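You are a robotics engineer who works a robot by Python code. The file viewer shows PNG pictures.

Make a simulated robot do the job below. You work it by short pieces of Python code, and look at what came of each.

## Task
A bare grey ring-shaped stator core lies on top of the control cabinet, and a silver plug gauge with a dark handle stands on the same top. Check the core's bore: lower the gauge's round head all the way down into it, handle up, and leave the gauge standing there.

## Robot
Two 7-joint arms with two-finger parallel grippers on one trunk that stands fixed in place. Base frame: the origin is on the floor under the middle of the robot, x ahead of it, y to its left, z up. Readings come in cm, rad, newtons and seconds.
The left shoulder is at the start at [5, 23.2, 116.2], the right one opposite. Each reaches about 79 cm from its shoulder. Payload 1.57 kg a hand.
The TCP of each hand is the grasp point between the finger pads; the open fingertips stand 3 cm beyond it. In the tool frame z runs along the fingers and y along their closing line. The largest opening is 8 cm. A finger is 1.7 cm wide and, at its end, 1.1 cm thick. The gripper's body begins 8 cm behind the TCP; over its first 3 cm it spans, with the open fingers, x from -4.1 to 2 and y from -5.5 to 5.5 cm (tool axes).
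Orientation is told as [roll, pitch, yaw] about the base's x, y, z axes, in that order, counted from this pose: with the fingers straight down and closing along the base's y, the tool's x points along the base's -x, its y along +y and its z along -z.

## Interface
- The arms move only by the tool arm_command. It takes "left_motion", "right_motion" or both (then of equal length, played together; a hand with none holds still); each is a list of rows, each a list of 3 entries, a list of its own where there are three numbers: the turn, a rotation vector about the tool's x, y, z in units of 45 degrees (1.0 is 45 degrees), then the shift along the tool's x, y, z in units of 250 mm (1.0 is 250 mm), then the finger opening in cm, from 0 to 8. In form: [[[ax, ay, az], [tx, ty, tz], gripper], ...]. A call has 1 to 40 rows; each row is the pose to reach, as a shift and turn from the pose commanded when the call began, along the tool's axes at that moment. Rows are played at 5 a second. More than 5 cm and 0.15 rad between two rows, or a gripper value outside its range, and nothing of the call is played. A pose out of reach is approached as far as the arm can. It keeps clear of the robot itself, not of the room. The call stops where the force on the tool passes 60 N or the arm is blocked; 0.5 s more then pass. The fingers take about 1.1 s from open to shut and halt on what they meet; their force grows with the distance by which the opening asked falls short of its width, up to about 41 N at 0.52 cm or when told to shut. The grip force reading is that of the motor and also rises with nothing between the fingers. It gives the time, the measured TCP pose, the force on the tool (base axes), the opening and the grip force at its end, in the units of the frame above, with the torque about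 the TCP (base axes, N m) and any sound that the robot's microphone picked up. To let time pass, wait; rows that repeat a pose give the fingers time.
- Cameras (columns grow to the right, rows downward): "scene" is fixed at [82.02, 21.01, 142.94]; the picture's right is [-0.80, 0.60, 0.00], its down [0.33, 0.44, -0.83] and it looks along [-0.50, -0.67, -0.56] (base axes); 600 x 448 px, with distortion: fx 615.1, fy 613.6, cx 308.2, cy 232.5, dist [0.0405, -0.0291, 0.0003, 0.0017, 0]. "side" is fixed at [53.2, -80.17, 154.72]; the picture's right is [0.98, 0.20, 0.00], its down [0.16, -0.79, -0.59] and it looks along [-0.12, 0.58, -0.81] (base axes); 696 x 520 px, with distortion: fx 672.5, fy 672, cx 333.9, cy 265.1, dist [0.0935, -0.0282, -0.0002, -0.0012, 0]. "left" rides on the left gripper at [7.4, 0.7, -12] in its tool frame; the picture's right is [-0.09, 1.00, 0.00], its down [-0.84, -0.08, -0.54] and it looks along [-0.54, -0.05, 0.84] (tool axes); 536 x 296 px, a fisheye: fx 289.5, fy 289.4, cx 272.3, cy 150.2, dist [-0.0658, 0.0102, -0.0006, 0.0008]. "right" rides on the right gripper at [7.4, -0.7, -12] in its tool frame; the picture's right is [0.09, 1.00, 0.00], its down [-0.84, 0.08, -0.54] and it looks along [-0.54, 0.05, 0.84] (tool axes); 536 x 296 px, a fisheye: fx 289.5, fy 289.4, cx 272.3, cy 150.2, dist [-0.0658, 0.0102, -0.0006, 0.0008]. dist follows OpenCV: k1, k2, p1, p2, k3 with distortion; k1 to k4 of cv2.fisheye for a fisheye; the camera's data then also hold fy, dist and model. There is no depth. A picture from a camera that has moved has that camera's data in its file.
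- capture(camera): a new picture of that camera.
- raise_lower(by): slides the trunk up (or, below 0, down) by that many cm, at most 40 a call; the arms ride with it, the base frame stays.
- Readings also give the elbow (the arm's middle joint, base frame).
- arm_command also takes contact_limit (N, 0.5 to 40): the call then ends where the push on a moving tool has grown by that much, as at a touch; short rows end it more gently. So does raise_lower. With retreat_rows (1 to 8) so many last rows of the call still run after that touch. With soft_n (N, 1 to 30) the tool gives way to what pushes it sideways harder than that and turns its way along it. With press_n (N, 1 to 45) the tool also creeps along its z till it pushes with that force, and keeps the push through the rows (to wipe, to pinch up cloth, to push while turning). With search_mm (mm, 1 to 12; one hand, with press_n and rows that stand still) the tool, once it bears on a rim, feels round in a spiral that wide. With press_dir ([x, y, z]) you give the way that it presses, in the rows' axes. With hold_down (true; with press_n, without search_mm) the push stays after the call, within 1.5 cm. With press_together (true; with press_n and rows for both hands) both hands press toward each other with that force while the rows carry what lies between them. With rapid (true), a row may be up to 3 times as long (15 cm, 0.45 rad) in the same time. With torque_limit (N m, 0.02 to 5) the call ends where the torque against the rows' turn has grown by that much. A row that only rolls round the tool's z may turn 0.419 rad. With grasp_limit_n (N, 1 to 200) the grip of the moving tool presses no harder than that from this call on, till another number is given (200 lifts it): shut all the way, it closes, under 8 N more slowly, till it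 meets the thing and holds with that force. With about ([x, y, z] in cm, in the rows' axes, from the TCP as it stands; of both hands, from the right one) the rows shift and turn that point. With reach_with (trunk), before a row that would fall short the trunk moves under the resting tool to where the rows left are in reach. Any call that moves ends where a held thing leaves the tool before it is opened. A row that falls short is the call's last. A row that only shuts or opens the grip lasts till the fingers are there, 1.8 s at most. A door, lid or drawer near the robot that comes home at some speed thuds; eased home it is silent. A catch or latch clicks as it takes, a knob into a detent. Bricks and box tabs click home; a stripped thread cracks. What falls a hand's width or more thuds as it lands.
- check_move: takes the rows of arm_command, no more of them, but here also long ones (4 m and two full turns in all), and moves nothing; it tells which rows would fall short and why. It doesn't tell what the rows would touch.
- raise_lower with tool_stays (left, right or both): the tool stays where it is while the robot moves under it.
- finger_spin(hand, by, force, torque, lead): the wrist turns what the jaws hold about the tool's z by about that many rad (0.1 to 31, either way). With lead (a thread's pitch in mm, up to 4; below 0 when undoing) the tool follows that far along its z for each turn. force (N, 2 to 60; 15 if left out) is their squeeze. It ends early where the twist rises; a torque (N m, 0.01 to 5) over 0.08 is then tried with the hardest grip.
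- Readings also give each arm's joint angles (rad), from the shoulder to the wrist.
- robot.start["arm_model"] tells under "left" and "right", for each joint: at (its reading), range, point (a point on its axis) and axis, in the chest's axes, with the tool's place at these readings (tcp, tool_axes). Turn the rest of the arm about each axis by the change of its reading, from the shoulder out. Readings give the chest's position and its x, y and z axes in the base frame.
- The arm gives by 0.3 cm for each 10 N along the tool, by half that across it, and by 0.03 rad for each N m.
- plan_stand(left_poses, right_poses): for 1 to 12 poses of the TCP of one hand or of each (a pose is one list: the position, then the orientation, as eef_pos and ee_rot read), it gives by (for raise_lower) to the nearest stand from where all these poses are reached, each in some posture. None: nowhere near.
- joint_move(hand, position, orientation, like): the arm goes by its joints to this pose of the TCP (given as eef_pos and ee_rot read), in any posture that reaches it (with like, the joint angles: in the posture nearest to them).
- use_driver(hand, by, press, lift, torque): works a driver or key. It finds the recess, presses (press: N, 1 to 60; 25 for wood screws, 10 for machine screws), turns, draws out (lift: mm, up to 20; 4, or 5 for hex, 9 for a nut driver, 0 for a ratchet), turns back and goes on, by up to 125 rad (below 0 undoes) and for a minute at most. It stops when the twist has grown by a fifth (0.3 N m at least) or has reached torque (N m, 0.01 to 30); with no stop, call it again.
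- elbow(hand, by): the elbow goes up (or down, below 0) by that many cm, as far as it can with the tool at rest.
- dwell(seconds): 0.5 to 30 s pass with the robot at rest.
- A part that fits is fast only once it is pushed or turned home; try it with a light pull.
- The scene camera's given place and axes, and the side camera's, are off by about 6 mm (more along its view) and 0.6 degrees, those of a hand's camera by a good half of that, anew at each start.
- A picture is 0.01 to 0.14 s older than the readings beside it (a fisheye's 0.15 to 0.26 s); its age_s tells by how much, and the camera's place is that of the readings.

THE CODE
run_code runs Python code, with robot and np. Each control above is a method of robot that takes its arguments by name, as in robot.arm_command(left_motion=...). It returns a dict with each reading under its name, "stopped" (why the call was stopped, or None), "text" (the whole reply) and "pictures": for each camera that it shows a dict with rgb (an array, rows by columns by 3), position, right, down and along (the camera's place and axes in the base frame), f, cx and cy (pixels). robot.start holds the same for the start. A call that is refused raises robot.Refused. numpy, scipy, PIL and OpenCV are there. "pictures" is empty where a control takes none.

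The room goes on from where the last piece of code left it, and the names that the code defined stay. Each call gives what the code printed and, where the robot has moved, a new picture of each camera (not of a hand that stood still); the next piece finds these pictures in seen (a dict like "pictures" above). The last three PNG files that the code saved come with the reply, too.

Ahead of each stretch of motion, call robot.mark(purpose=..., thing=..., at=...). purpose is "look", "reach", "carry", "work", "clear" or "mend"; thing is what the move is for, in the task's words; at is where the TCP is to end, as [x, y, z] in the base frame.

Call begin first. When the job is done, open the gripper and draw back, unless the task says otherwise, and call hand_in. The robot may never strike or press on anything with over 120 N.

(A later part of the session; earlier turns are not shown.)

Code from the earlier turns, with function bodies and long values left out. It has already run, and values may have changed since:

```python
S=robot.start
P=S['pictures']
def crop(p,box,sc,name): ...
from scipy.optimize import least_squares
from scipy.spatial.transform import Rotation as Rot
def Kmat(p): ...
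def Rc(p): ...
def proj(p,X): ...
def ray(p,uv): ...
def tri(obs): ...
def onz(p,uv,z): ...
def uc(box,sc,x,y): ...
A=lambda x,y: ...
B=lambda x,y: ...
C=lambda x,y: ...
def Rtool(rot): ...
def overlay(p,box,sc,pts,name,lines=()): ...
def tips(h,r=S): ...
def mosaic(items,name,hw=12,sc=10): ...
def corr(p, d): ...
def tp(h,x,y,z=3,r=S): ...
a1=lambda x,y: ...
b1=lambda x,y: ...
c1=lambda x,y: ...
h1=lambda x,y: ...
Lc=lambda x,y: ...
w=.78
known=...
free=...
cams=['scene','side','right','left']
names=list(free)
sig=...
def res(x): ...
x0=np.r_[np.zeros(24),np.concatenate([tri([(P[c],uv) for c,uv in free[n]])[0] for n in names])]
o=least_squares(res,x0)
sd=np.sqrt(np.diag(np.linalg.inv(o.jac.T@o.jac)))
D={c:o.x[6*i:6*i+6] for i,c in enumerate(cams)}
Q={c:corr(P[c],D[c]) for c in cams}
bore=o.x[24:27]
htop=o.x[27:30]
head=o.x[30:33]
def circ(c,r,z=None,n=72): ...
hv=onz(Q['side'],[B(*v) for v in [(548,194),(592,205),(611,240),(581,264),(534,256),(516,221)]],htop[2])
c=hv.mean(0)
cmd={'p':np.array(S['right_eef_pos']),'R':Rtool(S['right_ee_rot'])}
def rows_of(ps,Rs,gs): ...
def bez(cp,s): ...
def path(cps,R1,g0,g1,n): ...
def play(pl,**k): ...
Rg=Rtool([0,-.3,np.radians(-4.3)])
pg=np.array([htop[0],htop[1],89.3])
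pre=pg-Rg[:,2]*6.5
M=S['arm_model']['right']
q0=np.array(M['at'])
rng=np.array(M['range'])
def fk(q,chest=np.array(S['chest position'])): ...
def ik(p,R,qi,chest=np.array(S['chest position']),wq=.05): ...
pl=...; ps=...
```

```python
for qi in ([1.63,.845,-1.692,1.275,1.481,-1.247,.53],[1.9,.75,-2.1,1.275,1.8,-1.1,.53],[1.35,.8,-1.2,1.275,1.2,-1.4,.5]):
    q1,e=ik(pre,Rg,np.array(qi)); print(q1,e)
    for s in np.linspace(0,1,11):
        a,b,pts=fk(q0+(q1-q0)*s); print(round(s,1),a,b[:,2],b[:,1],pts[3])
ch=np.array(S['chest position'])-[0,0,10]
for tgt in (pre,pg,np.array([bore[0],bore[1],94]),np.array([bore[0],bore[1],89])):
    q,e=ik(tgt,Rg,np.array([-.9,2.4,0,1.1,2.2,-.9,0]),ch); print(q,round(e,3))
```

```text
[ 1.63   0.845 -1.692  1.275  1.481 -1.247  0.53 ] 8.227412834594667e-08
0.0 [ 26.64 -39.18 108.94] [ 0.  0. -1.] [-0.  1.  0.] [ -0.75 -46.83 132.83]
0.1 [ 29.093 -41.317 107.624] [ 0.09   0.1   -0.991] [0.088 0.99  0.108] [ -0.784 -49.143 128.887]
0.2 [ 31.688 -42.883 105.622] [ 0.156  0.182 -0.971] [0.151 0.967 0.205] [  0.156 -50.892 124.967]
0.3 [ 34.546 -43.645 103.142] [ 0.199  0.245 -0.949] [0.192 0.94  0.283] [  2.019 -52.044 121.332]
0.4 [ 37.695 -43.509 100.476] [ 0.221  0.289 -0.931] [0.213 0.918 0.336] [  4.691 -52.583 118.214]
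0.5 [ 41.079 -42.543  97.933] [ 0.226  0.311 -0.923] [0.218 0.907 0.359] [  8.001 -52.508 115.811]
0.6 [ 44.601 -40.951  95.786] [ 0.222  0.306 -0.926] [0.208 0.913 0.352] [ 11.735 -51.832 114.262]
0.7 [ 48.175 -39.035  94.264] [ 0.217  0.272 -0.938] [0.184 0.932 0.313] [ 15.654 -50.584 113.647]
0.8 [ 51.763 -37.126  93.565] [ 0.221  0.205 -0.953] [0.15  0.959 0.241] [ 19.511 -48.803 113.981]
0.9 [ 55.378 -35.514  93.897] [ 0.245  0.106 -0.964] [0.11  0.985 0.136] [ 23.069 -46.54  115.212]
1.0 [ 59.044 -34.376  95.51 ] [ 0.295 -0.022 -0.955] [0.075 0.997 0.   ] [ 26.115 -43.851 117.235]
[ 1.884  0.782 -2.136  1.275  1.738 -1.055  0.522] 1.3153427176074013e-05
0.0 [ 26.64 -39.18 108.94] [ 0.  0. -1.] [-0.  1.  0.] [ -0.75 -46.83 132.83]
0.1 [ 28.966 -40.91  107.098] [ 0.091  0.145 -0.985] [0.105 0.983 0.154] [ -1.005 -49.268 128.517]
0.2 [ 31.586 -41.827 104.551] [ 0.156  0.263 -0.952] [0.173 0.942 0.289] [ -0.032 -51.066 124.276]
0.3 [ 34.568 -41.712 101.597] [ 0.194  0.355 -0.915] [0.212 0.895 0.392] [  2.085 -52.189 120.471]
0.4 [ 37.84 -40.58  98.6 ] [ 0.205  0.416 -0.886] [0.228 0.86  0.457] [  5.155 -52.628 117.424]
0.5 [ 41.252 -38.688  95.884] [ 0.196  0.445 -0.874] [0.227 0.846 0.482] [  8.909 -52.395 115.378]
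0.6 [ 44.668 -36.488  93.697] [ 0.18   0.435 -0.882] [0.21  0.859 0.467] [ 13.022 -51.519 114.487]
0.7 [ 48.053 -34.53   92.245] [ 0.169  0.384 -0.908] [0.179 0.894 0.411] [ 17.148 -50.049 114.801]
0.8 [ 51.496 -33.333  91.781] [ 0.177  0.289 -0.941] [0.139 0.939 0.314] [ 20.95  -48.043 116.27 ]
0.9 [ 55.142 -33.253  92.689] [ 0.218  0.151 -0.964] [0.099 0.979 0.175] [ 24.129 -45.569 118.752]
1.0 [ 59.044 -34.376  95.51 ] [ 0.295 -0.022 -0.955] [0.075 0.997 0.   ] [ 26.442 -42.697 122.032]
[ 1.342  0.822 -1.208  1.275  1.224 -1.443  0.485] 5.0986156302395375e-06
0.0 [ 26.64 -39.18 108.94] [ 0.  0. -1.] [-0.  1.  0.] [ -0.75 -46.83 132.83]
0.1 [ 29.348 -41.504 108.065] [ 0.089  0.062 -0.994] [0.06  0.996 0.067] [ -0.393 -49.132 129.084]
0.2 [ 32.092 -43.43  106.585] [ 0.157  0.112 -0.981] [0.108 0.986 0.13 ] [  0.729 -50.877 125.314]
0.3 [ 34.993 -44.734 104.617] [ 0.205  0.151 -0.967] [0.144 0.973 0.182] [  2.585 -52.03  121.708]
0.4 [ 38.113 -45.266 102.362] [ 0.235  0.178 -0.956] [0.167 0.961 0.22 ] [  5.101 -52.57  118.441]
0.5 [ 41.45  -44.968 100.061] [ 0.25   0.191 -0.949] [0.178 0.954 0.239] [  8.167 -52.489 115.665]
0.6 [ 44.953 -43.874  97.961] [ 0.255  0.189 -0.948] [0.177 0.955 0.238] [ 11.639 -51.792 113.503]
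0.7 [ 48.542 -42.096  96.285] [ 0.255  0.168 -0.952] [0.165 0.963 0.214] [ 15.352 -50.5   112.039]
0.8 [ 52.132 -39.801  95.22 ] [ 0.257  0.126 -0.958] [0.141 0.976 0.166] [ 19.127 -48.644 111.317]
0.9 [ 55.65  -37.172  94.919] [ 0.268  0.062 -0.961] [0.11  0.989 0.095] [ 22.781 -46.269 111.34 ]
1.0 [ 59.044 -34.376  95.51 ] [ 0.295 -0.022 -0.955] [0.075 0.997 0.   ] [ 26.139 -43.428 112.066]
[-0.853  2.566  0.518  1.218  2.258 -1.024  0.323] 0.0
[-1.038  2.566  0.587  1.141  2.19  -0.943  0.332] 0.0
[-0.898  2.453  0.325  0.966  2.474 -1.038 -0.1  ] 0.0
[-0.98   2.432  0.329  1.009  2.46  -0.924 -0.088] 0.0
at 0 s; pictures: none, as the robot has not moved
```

```python
pre=pg-Rg[:,2]*8
q1,e=ik(pre,Rg,np.array([1.55,.85,-1.5,1.3,1.38,-1.35,.52]))
robot.mark(purpose='reach',thing='plug gauge',at=pg.tolist())
r=robot.joint_move(hand='right',position=pre.tolist(),orientation=[0,-.3,float(np.radians(-4.3))],like=q1.tolist())
print(r['text']); r_pre=r
cmd['p']=pre.copy();cmd['R']=Rg.copy()
```

```text
clock: 3.1
left_eef_pos: [40.58, -6.27, 113.25]
left_ee_rot: [0.001, 0.001, 0.003]
left_wrist_force: [-0.1, 0.2, 0.2]
left_ft_torque: [0.0, 0.02, 0.03]
left_grip_width: 8.0
left_grasp_force: 0.0
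left_joint angles: [2.114, -0.037, -1.677, 1.23, -1.019, 1.639, -1.883]
left_elbow: [30.25, 20.23, 130.96]
right_eef_pos: [58.59, -34.28, 97.08]
right_ee_rot: [0.002, -0.301, -0.078]
right_wrist_force: [-0.1, 0.5, -0.7]
right_ft_torque: [0.01, 0.0, 0.01]
right_grip_width: 8.01
right_grasp_force: 0.1
right_joint angles: [1.508, 0.853, -1.436, 1.295, 1.358, -1.382, 0.524]
right_elbow: [25.88, -43.86, 114.98]
trunk travel left (down, up): [-33.1, 11.2]
chest position: [0.01, 0.04, 116.23]
chest axes: [[1.0, 0.0, 0.0], [0.0, 1.0, 0.0], [0.0, 0.0, 1.0]]
at 3 s; pictures: scene, right, side
```

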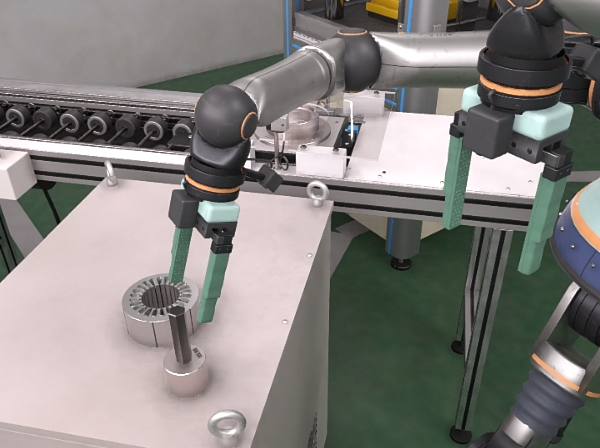

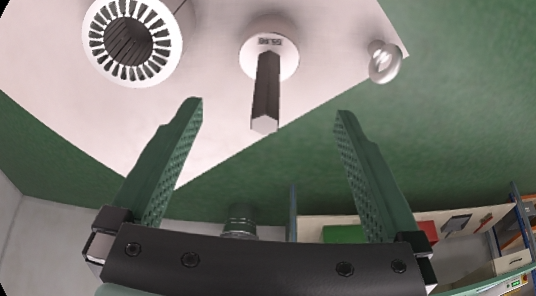

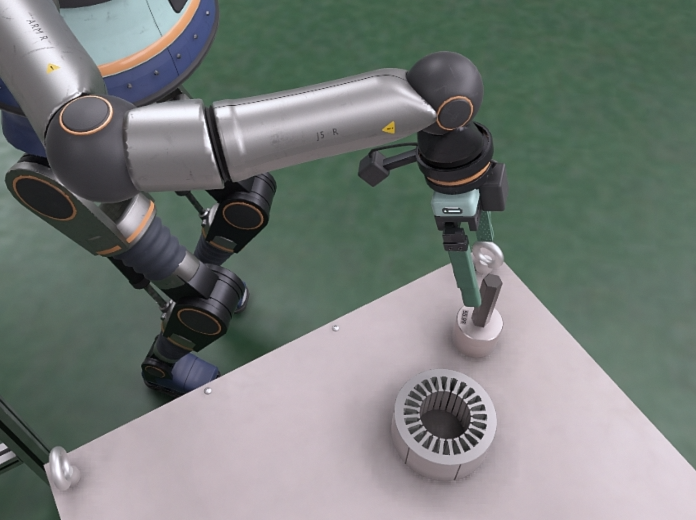

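```python
P2=dict(seen); P2['right']=robot.capture(camera='right')['pictures']['right']
Q2={c:corr(P2[c],D[c]) for c in P2}
def hexa(c,z,a0=-4.3,r=1.0): 
    t=np.radians(a0+60*np.arange(7)); return np.c_[c[0]+r*np.cos(t),c[1]+r*np.sin(t),np.full(7,z)]
q=Q2['right']
L=[proj(q,circ(bore,2.78)),proj(q,circ(bore,5.53)),proj(q,circ(head,2.77)),proj(q,circ(head,2.77,80.0)),proj(q,hexa(htop,htop[2])),proj(q,hexa(htop,head[2]))]
overlay(q,(220,0,320,145),7,[],'a.png',L); overlay(q,(70,0,210,100),7,[],'b.png',L); overlay(q,(220,0,320,145),7,[],'c.png')
```

```text
at 3 s; pictures: a.png, b.png, c.png
```

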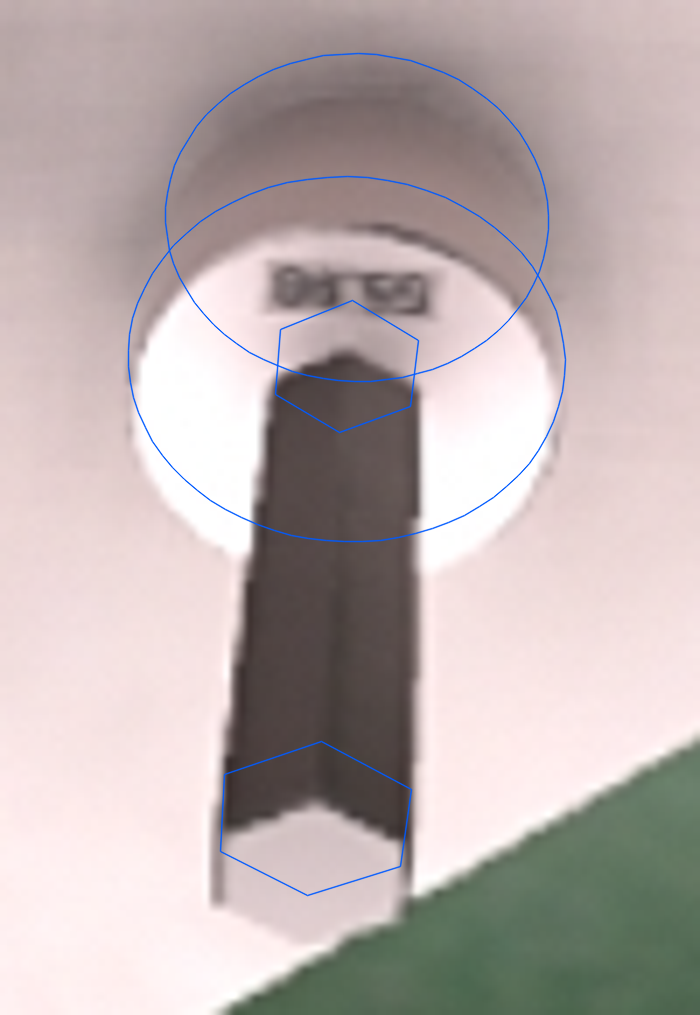

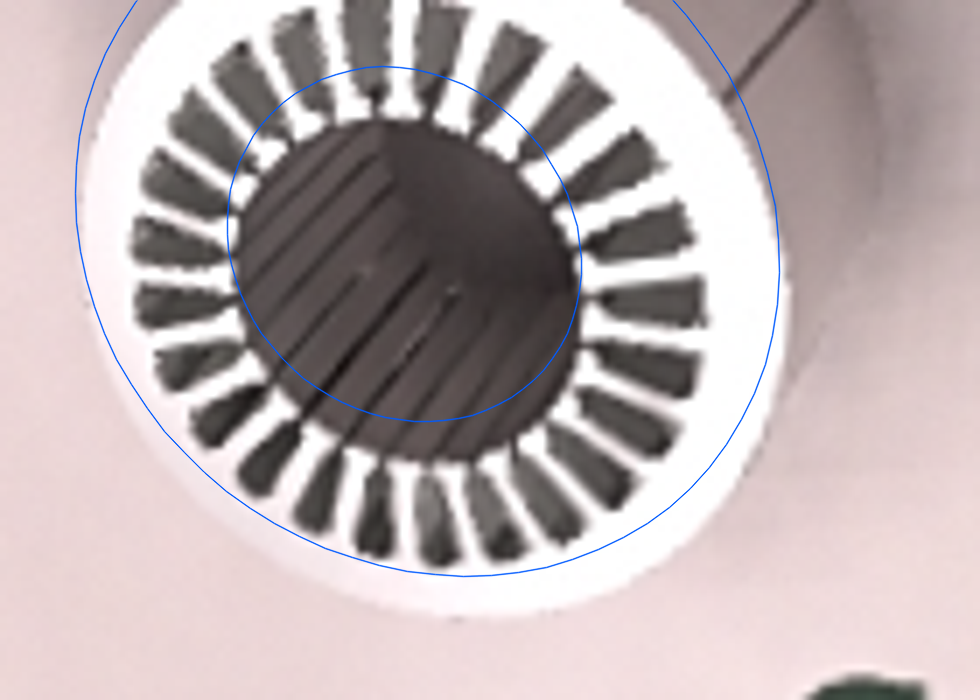

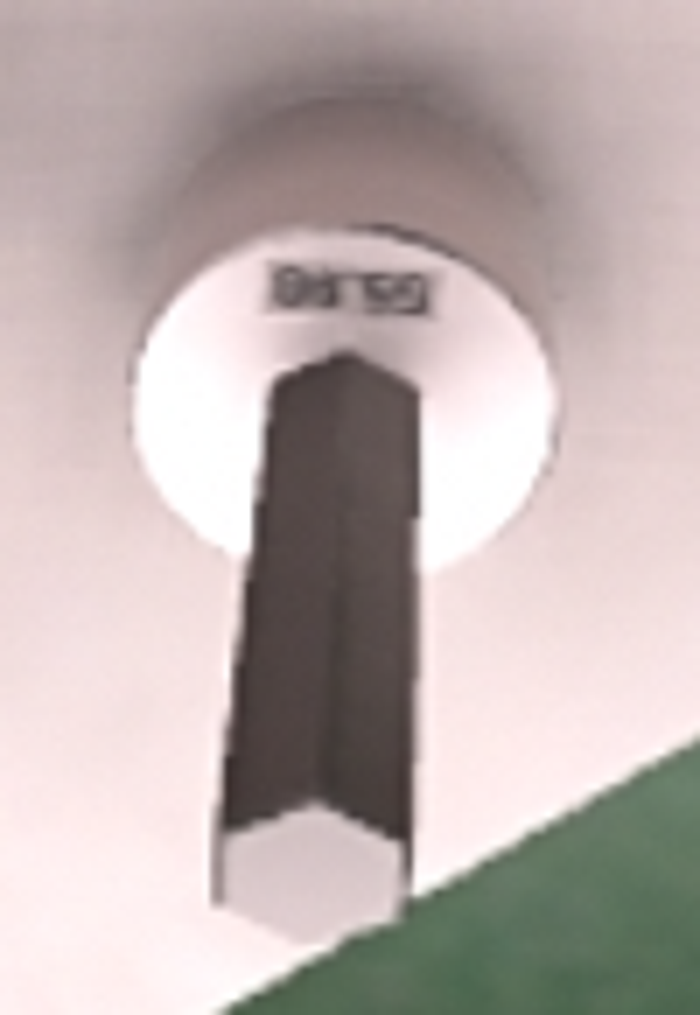

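```python
for rr,p in((S,P['right']),(r_pre,P2['right'])):
    Rt=Rtool(rr['right_ee_rot']); print(Rt.T@(p['position']-rr['right_eef_pos']),Rc(p)@Rt)
def tips2(r,g=4): return np.array([tp('right',x,y,3,r) for y in(-g,g) for x in(-.78,.78)])
overlay(Q2['scene'],(155,255,235,335),12,proj(Q2['scene'],tips2(r_pre)),'a.png')
overlay(Q2['side'],(440,215,520,320),10,proj(Q2['side'],tips2(r_pre)),'b.png')
overlay(Q2['right'],(170,85,370,145),6,proj(Q2['right'],tips2(r_pre)),'c.png')
```

```text
[  7.392  -0.89  -12.043] [[ 0.093  0.996 -0.   ]
 [-0.837  0.078 -0.542]
 [-0.539  0.05   0.841]]
[  7.373  -0.674 -11.997] [[ 0.091  0.996  0.001]
 [-0.838  0.078 -0.54 ]
 [-0.538  0.048  0.842]]
at 3 s; pictures: a.png, b.png, c.png
```

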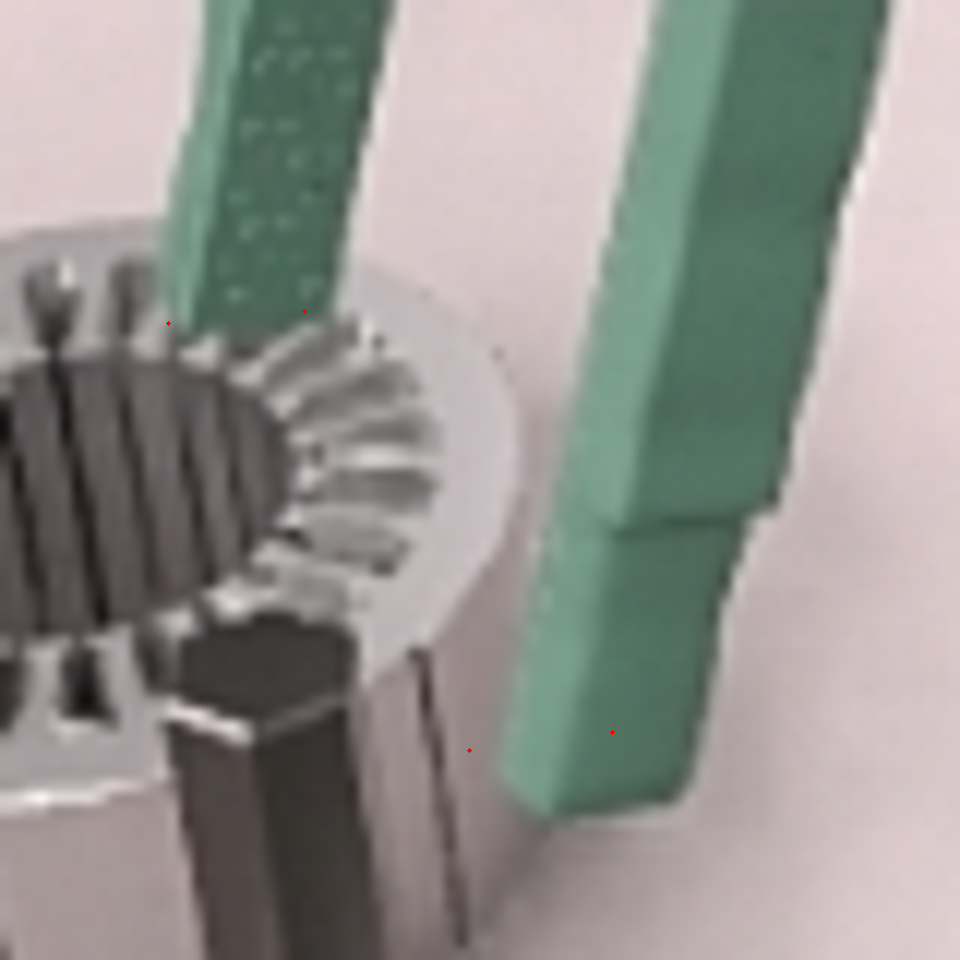

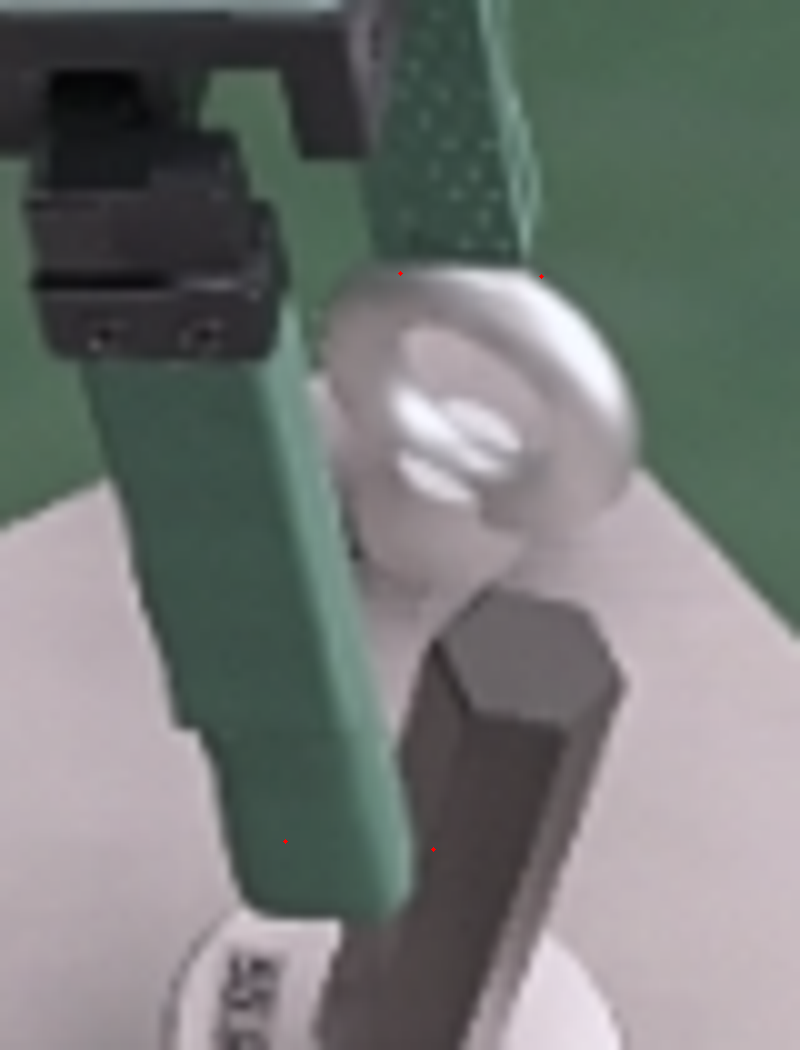

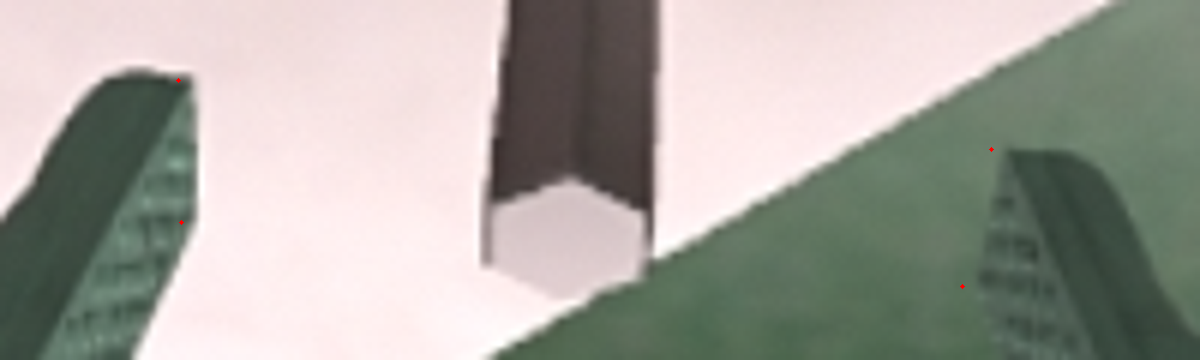

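```python
Rct=np.array([[.092,.996,0],[-.8375,.078,-.541],[-.5385,.05,.841]]); u,s_,vt=np.linalg.svd(Rct); Rct=u@vt
def toolpose(p):
    Rt=Rc(p).T@Rct; return p['position']-Rt@np.array([7.39,-.69,-12.0]),Rt
print(toolpose(P['right'])[0],toolpose(P2['right'])[0],pre)
T0=toolpose(P['right']);T1=toolpose(P2['right'])
RL=Rtool([0,0,.001]);TL=(P['left']['position']-RL@np.array([7.39,.69,-12]),RL)
a2=lambda x,y:uc((155,255),12,x,y); b2=lambda x,y:uc((440,215),10,x,y); g2=lambda x,y:uc((220,0),7,x,y); k2=lambda x,y:uc((70,0),7,x,y)
V={'scene':('scene',P['scene']),'side':('side',P['side']),'right':('right',P['right']),'left':('left',P['left']),'r2':('right',P2['right'])}
known=[('scene',T0,-1,-4,a1(207,343)),('scene',T0,-1,4,a1(575,532)),
('scene',TL,-1,-4,b1(150,321)),('scene',TL,1,-4,b1(243,276)),('scene',TL,-1,4,b1(700,642)),
('side',T0,1,4,c1(512,273)),('side',T0,-1,4,c1(640,292)),('side',T0,-1,-4,c1(405,768)),
('right',T0,1,-4,h1(195,75)),('right',T0,-1,-4,h1(198,217)),('right',T0,1,4,h1(1008,148)),('right',T0,-1,4,h1(977,283)),
('left',TL,1,-4,h1(228,150)),('left',TL,1,4,h1(1040,85)),('left',TL,-1,4,h1(1037,225)),
('scene',T1,-1,-4,a2(192,338)),('scene',T1,1,-4,a2(330,320)),('scene',T1,-1,4,a2(498,772)),
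('side',T1,1,4,b2(380,262)),('side',T1,-1,4,b2(524,266)),('side',T1,-1,-4,b2(412,845))]
free2={k:list(v) for k,v in free.items()}
free2['bore'].append(('r2',k2(406,293))); free2['htop'].append(('r2',g2(311,873))); free2['head'].append(('r2',g2(345,413)))
def res(x):
    Dd={c:x[6*i:6*i+6] for i,c in enumerate(cams)}
    Q={v:corr(p,Dd[c]) for v,(c,p) in V.items()}
    r=[Dd[c]/sig[c] for c in cams]
    w,z,xo=x[39:42]; r.append([(w-.8)/.1,(z-3)/.15,xo/.1])
    for c,T,sx,y,uv in known: r.append((proj(Q[c],T[0]+T[1]@np.array([sx*w+xo,y,z]))[0]-uv)/1.0)
    for j,n in enumerate(names):
        for c,uv in free2[n]: r.append((proj(Q[c],x[24+3*j:27+3*j])[0]-uv)/.5)
    r.append((x[27:29]-x[30:32])/.02); r.append([(x[35]-x[38])/.02])
    return np.concatenate(r)
o2=least_squares(res,np.r_[o.x,.8,3,0]); print(o2.cost); sd=np.sqrt(np.diag(np.linalg.inv(o2.jac.T@o2.jac)))
for i,c in enumerate(cams): print(c,o2.x[6*i:6*i+6])
for j,n in enumerate(names): print(n,o2.x[24+3*j:27+3*j],sd[24+3*j:27+3*j])
print(o2.x[39:]);print(o2.fun[27:69].reshape(-1,2).T);print(o2.fun[69:-3].reshape(-1,2).T)
```

```text
[ 26.58  -39.303 109.03 ] [ 58.596 -34.289  97.068] [ 58.602 -34.342  96.943]
36.31678558705203
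scene [ 0.152 -0.439 -1.589  0.006  0.006 -0.002]
side [-0.401 -0.012 -0.133  0.001  0.006  0.006]
right [ 0.201  0.11  -0.687  0.006 -0.     0.004]
left [-0.11   0.09  -0.508  0.006  0.005  0.006]
bore [ 58.446 -47.938  85.074] [0.106 0.061 0.146]
htop [ 61.299 -34.733  93.106] [0.103 0.037 0.124]
head [ 61.309 -34.736  84.605] [0.104 0.039 0.144]
s1 [ 43.782 -36.758  80.134] [0.113 0.067 0.162]
s2 [ 30.481 -48.323  80.13 ] [0.116 0.076 0.162]
[0.804 2.999 0.016]
[[ 0.013 -0.55   0.982  0.518 -0.516 -0.135 -0.838  0.062  1.626  1.446 -1.386 -1.184  0.881 -0.524 -0.548  0.845  0.988  0.47  -0.864 -0.97  -0.983]
 [-0.097 -0.336  0.076  0.301 -0.537  0.05   0.078 -0.153  1.257  1.255  0.58   0.929 -0.79  -0.288  0.309  0.309  0.665 -0.461  0.945  0.915 -0.304]]
[[-0.81   0.139  0.062  0.459 -0.748 -0.929  1.394 -0.218  0.113 -0.274  0.295  0.773  0.298  0.005  0.459 -0.137  0.028 -0.064  0.106  0.09  -0.498 -0.974]
 [ 0.527 -0.371  0.968  0.415 -1.263 -0.337 -0.047  1.109 -0.965 -0.884 -0.468  0.519  0.831 -2.009  0.56   0.601  0.538 -0.297  0.282 -0.429  0.794 -0.975]]
at 3 s; pictures: none, as the robot has not moved
```

```python
for sx,y,ua,ub in[(-1,-4,a2(192,338),b2(412,845)),(-1,4,a2(498,772),b2(524,266))]:
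    X,e=tri([(Q['scene'],ua),(Q['side'],ub)]); print(T1[0]+T1[1]@np.array([sx*.8,y,3])-X,e)
# local fit: only this hand pose counts; the start poses may be off by some mm
def res3(x):
    Dd={c:x[6*i:6*i+6] for i,c in enumerate(cams)}
    Q={v:corr(p,Dd[c]) for v,(c,p) in V.items()}
    d0=x[42:48];dl=x[48:54]
    def mv(q,T,d):
        Rr=Rot.from_rotvec(d[3:]).as_matrix(); q=dict(q); q['position']=T[0]+d[:3]+Rr@(q['position']-T[0]); q['right'],q['down'],q['along']=Rc(q)@Rr.T
        return q,(T[0]+d[:3],Rr@T[1])
    Q['right'],T0_=mv(Q['right'],T0,d0);Q['left'],TL_=mv(Q['left'],TL,dl)
    r=[Dd[c]/sig[c] for c in cams]
    w,z,xo=x[39:42]; r.append([(w-.8)/.1,(z-3)/.15,xo/.1])
    for c,T,sx,y,uv in known:
        T=T0_ if T is T0 else TL_ if T is TL else T
        r.append((proj(Q[c],T[0]+T[1]@np.array([sx*w+xo,y,z]))[0]-uv)/.7)
    for j,n in enumerate(names):
        for c,uv in free2[n]: r.append((proj(Q[c],x[24+3*j:27+3*j])[0]-uv)/.5)
    r.append((x[27:29]-x[30:32])/.02); r.append([(x[35]-x[38])/.02]); sg=[.3,.3,.3,.006,.006,.006]; r+= [d0/sg,dl/sg]
    return np.concatenate(r)
o3=least_squares(res3,np.r_[o2.x,np.zeros(12)]); print(o3.cost); sd=np.sqrt(np.diag(np.linalg.inv(o3.jac.T@o3.jac)))
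for i,c in enumerate(cams): print(c,o3.x[6*i:6*i+6])
for j,n in enumerate(names): print(n,o3.x[24+3*j:27+3*j],sd[24+3*j:27+3*j])
print(o3.x[39:])
```

```text
[ 0.204 -0.159  0.192] [array([ 0., -0.]), array([0., 0.])]
[ 0.19  -0.273  0.172] [array([ 0., -0.]), array([0., 0.])]
23.17069184902381
scene [-0.063 -0.243 -0.485  0.006  0.006 -0.   ]
side [-0.2    0.039  1.047  0.     0.006  0.004]
right [ 0.205  0.218 -0.305 -0.003  0.     0.002]
left [-0.154  0.09  -0.239  0.001  0.003  0.002]
bore [ 58.458 -47.728  85.134] [0.109 0.068 0.15 ]
htop [ 61.29  -34.722  93.06 ] [0.102 0.032 0.126]
head [ 61.296 -34.723  84.651] [0.103 0.034 0.147]
s1 [ 44.023 -36.713  80.338] [0.122 0.078 0.175]
s2 [ 30.924 -48.109  80.337] [0.147 0.116 0.175]
[ 0.793  3.107  0.005  0.511  0.098 -0.088 -0.001 -0.008  0.003  0.427 -0.297 -0.02  -0.005 -0.001  0.002]
at 3 s; pictures: none, as the robot has not moved
```

```python
D={c:o3.x[6*i:6*i+6] for i,c in enumerate(cams)}
bore=o3.x[24:27].copy();htop=o3.x[27:30].copy();head=o3.x[30:33].copy()
pg=np.array([61.28,-34.75,89.5])
robot.mark(purpose='reach',thing='plug gauge',at=pg.tolist())
r_g=play(path([pg],Rg,8,3.0,8))
P3={c:robot.capture(camera=c)['pictures'][c] for c in('scene','side','right')}
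print(toolpose(P3['right'])[0])
q=corr(P3['right'],D['right'])
L=[proj(q,circ(bore,2.78)),proj(q,circ(bore,5.53)),proj(q,circ(head,2.77)),proj(q,circ(head,2.77,80.3)),proj(q,hexa(htop,htop[2])),proj(q,hexa(htop,head[2]))]
overlay(q,(20,0,340,250),4,[],'a.png',L)
```

```text
clock: 5.3
right_eef_pos: [61.29, -34.67, 89.49]
right_ee_rot: [0.003, -0.298, -0.079]
right_wrist_force: [0.0, 0.3, -0.2]
right_ft_torque: [-0.01, 0.02, 0.01]
right_grip_width: 2.91
right_grasp_force: 0.1
right_joint angles: [1.372, 0.742, -1.44, 1.077, 1.321, -1.225, 0.435]
right_elbow: [27.65, -41.42, 111.93]
right joints allow a turn about the tool's z of: [2.618, -3.316]
trunk travel left (down, up): [-33.1, 11.2]
chest position: [0.01, 0.04, 116.23] None
[ 61.294 -34.702  89.564]
at 5 s; pictures: scene, right, side, a.png
```

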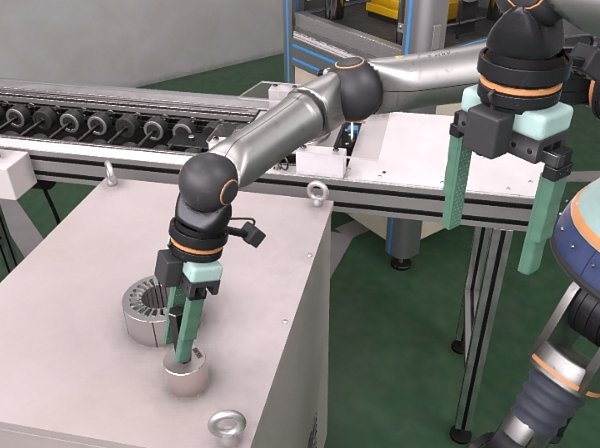

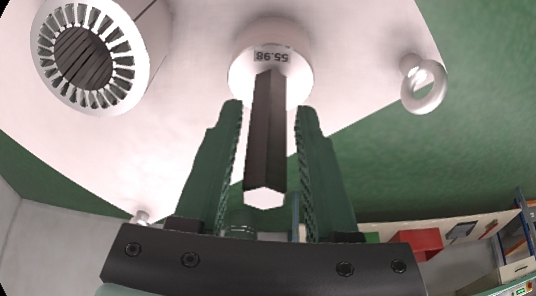

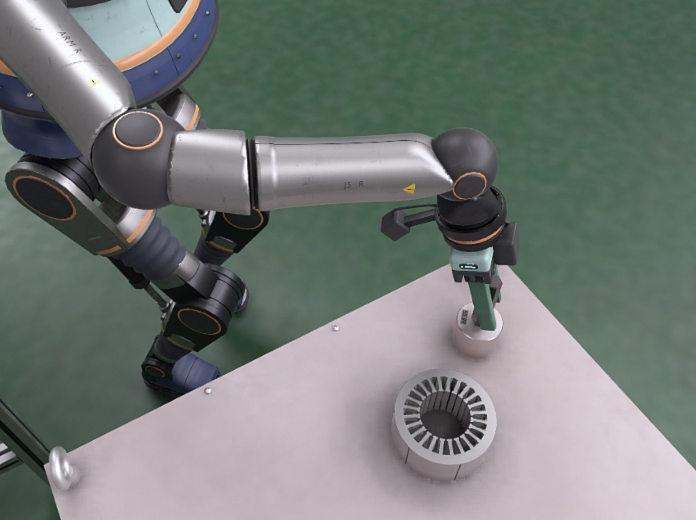

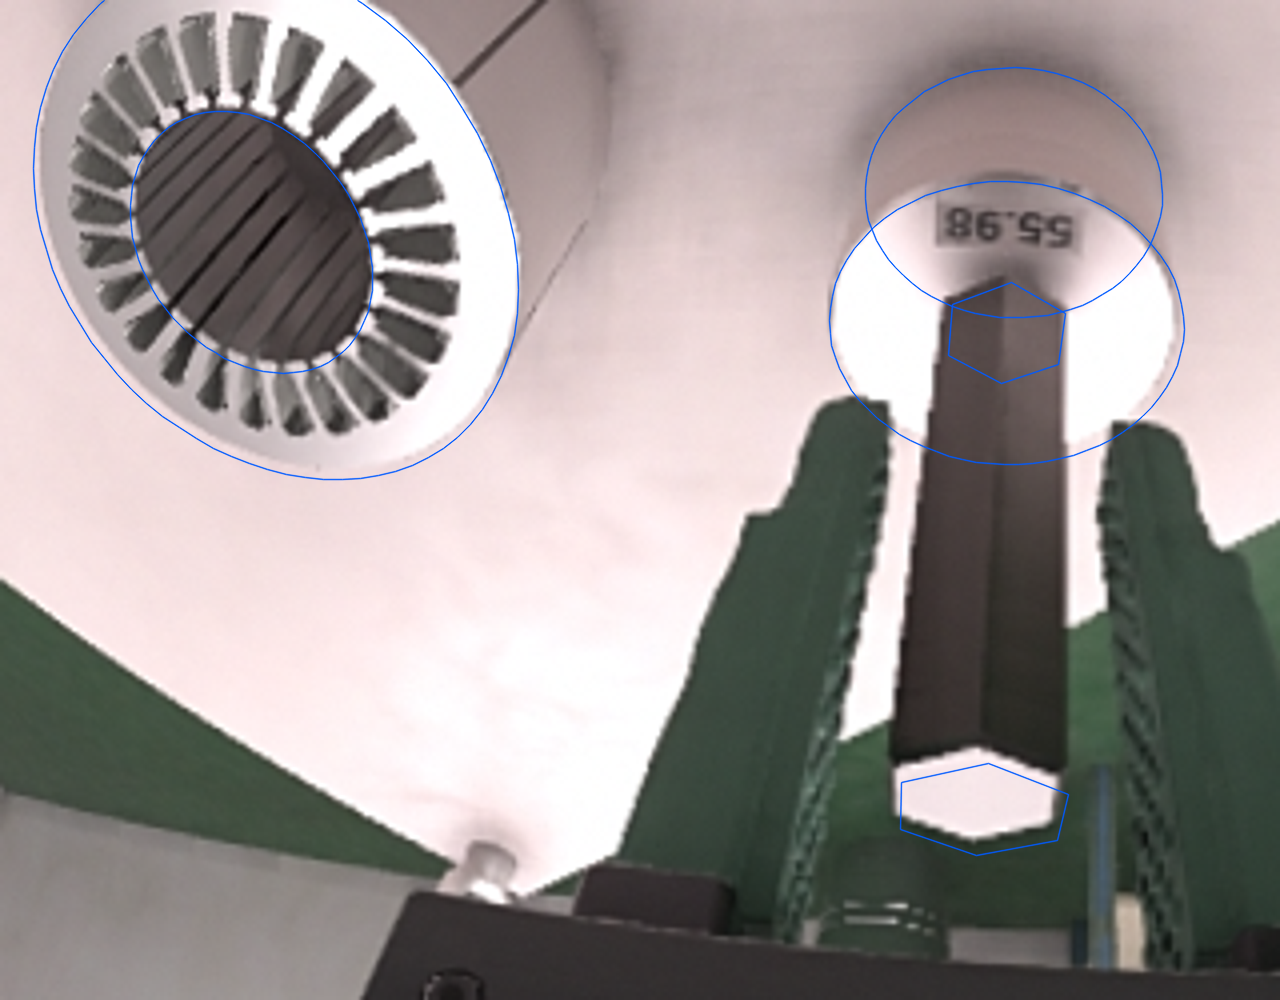

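```python
r_c=play(([pg],[Rg],[0]))
P4={c:robot.capture(camera=c)['pictures'][c] for c in('scene','side','right')}
print(toolpose(P4['right'])[0])
overlay(P4['right'],(20,0,340,250),4,[],'a.png',L)
```

```text
clock: 5.9
right_eef_pos: [61.29, -34.72, 89.47]
right_ee_rot: [0.001, -0.298, -0.079]
right_wrist_force: [-0.4, -1.4, 0.2]
right_mean force: [-0.26, -0.66, 0.46]
right_ft_torque: [0.01, -0.04, 0.03]
right_grip_width: 2.16
right_grasp_force: 40.8
right_joint angles: [1.372, 0.742, -1.44, 1.075, 1.319, -1.227, 0.435]
right_elbow: [27.65, -41.42, 111.93]
right joints allow a turn about the tool's z of: [2.618, -3.316]
trunk travel left (down, up): [-33.1, 11.2]
chest position: [0.01, 0.03, 116.23] None
[ 61.186 -34.78   89.537]
at 6 s; pictures: scene, right, side, a.png
```

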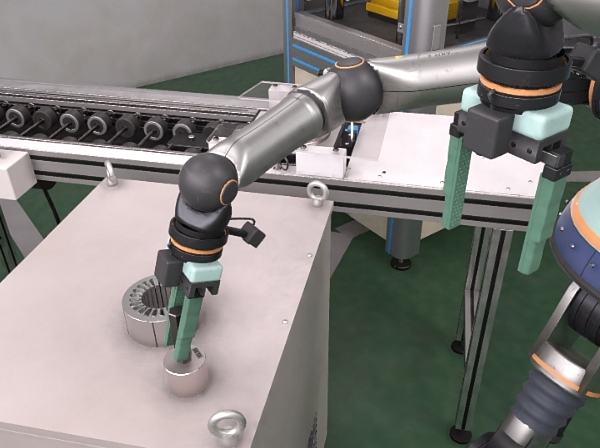

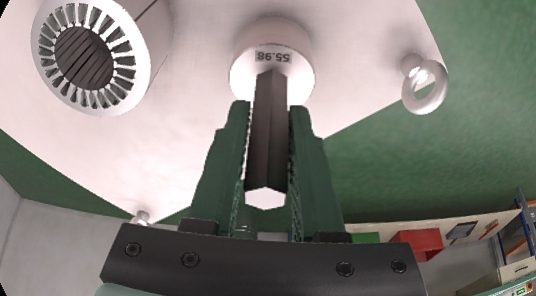

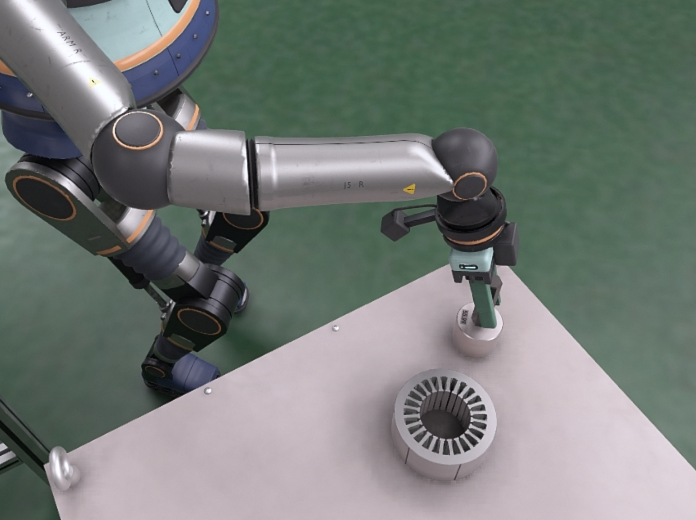

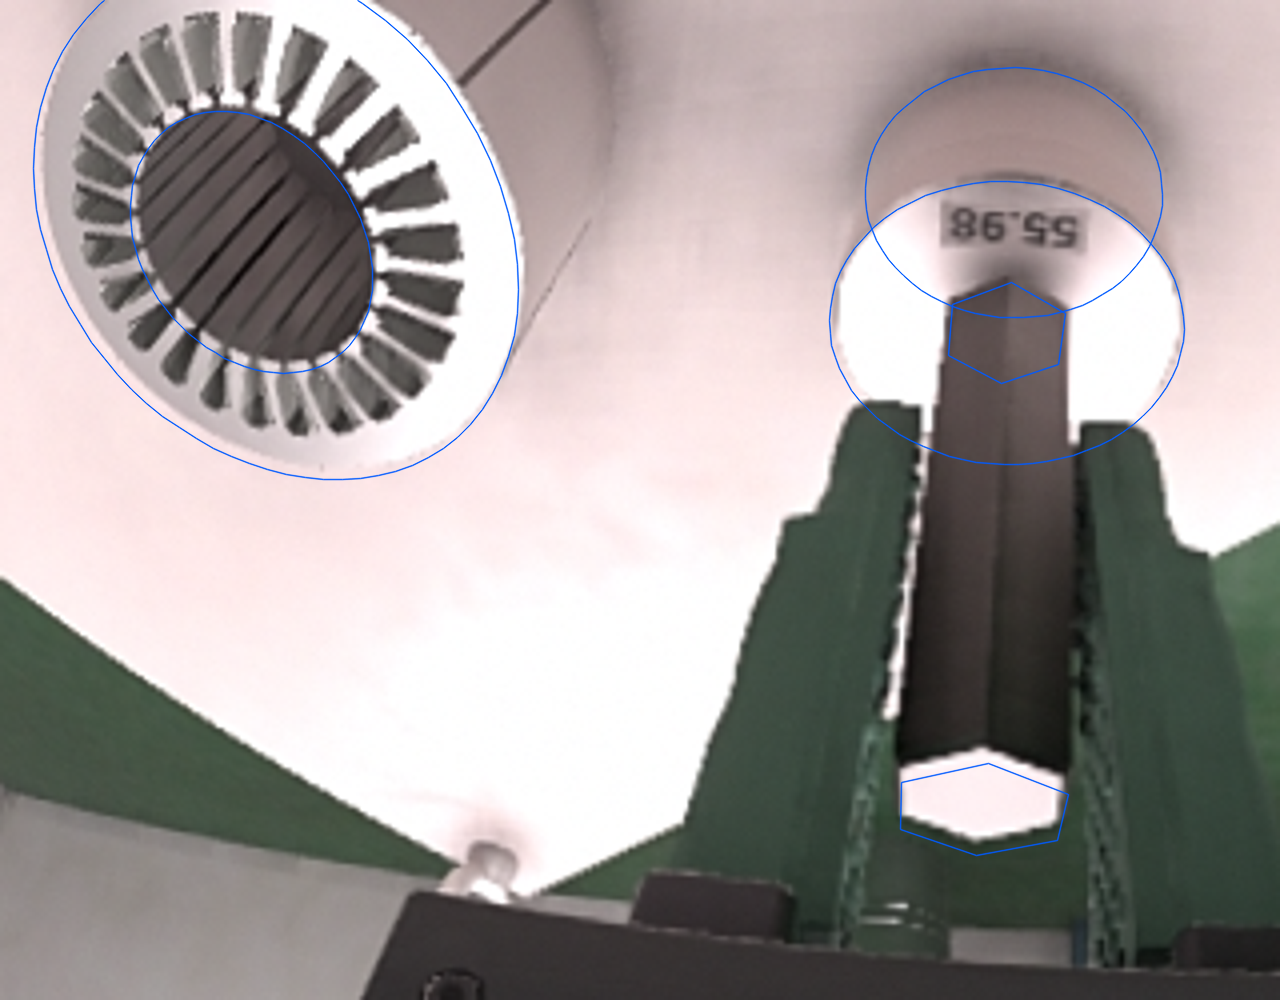

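```python
import time; time.sleep(.5)
rr=robot.capture(camera='right'); print(rr['text'])
P4['right']=rr['pictures']['right']
overlay(P4['right'],(190,0,350,250),5,[],'a.png')
overlay(robot.capture(camera='scene')['pictures']['scene'],(140,270,230,400),8,[],'b.png')
```

```text
taken
at 6 s; pictures: a.png, b.png
```

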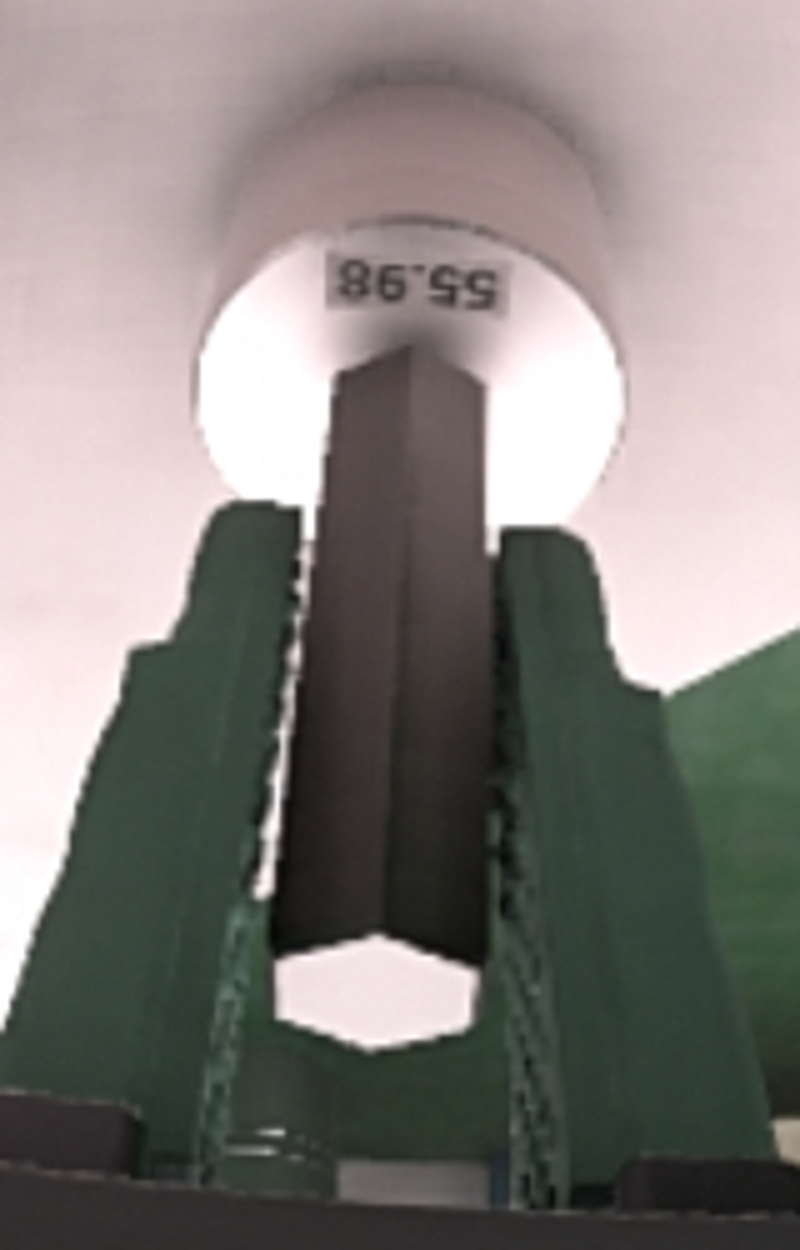

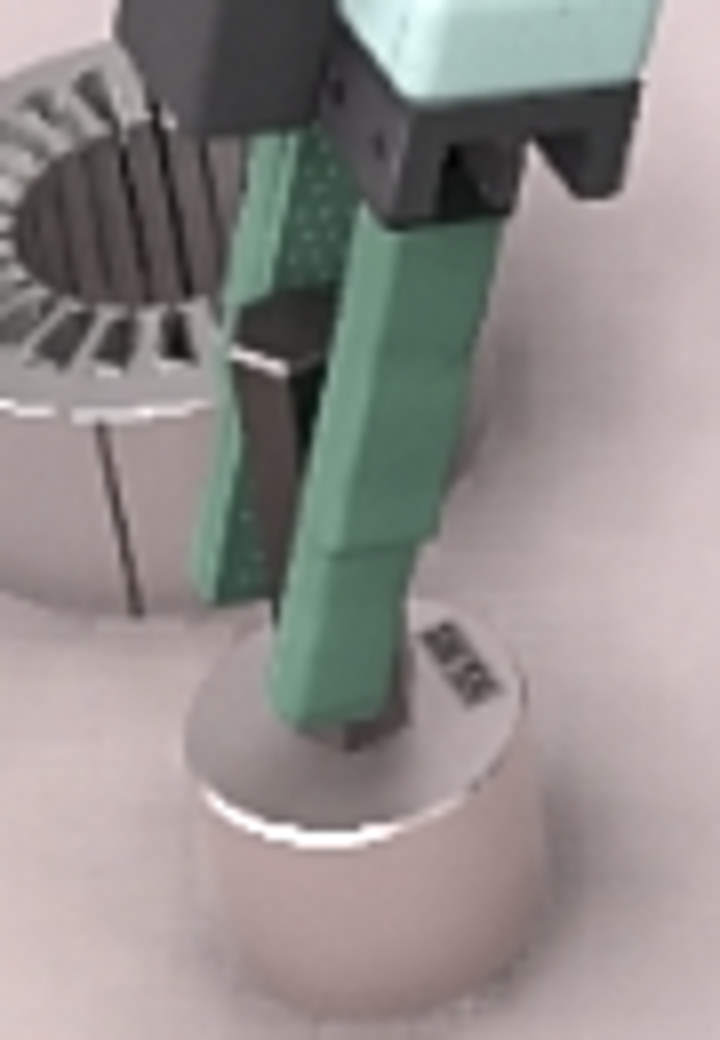

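```python
robot.mark(purpose='carry',thing='plug gauge',at=[float(bore[0]),float(bore[1]),89.5])
r_l=play(path([pg+[0,0,4],pg+[0,-.5,6.8],[60.35,-39,96.4]],Rg,0,0,10))
P5={c:robot.capture(camera=c)['pictures'][c] for c in('scene','side','right')}
overlay(P5['right'],(20,0,340,250),4,[],'a.png',L[2:])
```

```text
clock: 9.0
right_eef_pos: [60.26, -39.06, 96.51]
right_ee_rot: [0.004, -0.294, -0.079]
right_wrist_force: [-0.8, 1.0, -9.6]
right_ft_torque: [-0.01, -0.03, 0.02]
right_grip_width: 2.16
right_grasp_force: 41.1
right_joint angles: [1.496, 0.843, -1.415, 1.11, 1.384, -1.356, 0.346]
right_elbow: [25.74, -43.69, 114.9]
right joints allow a turn about the tool's z of: [2.618, -3.316]
trunk travel left (down, up): [-33.1, 11.2]
chest position: [0.18, -0.1, 116.07] None
at 9 s; pictures: scene, right, side, a.png
```

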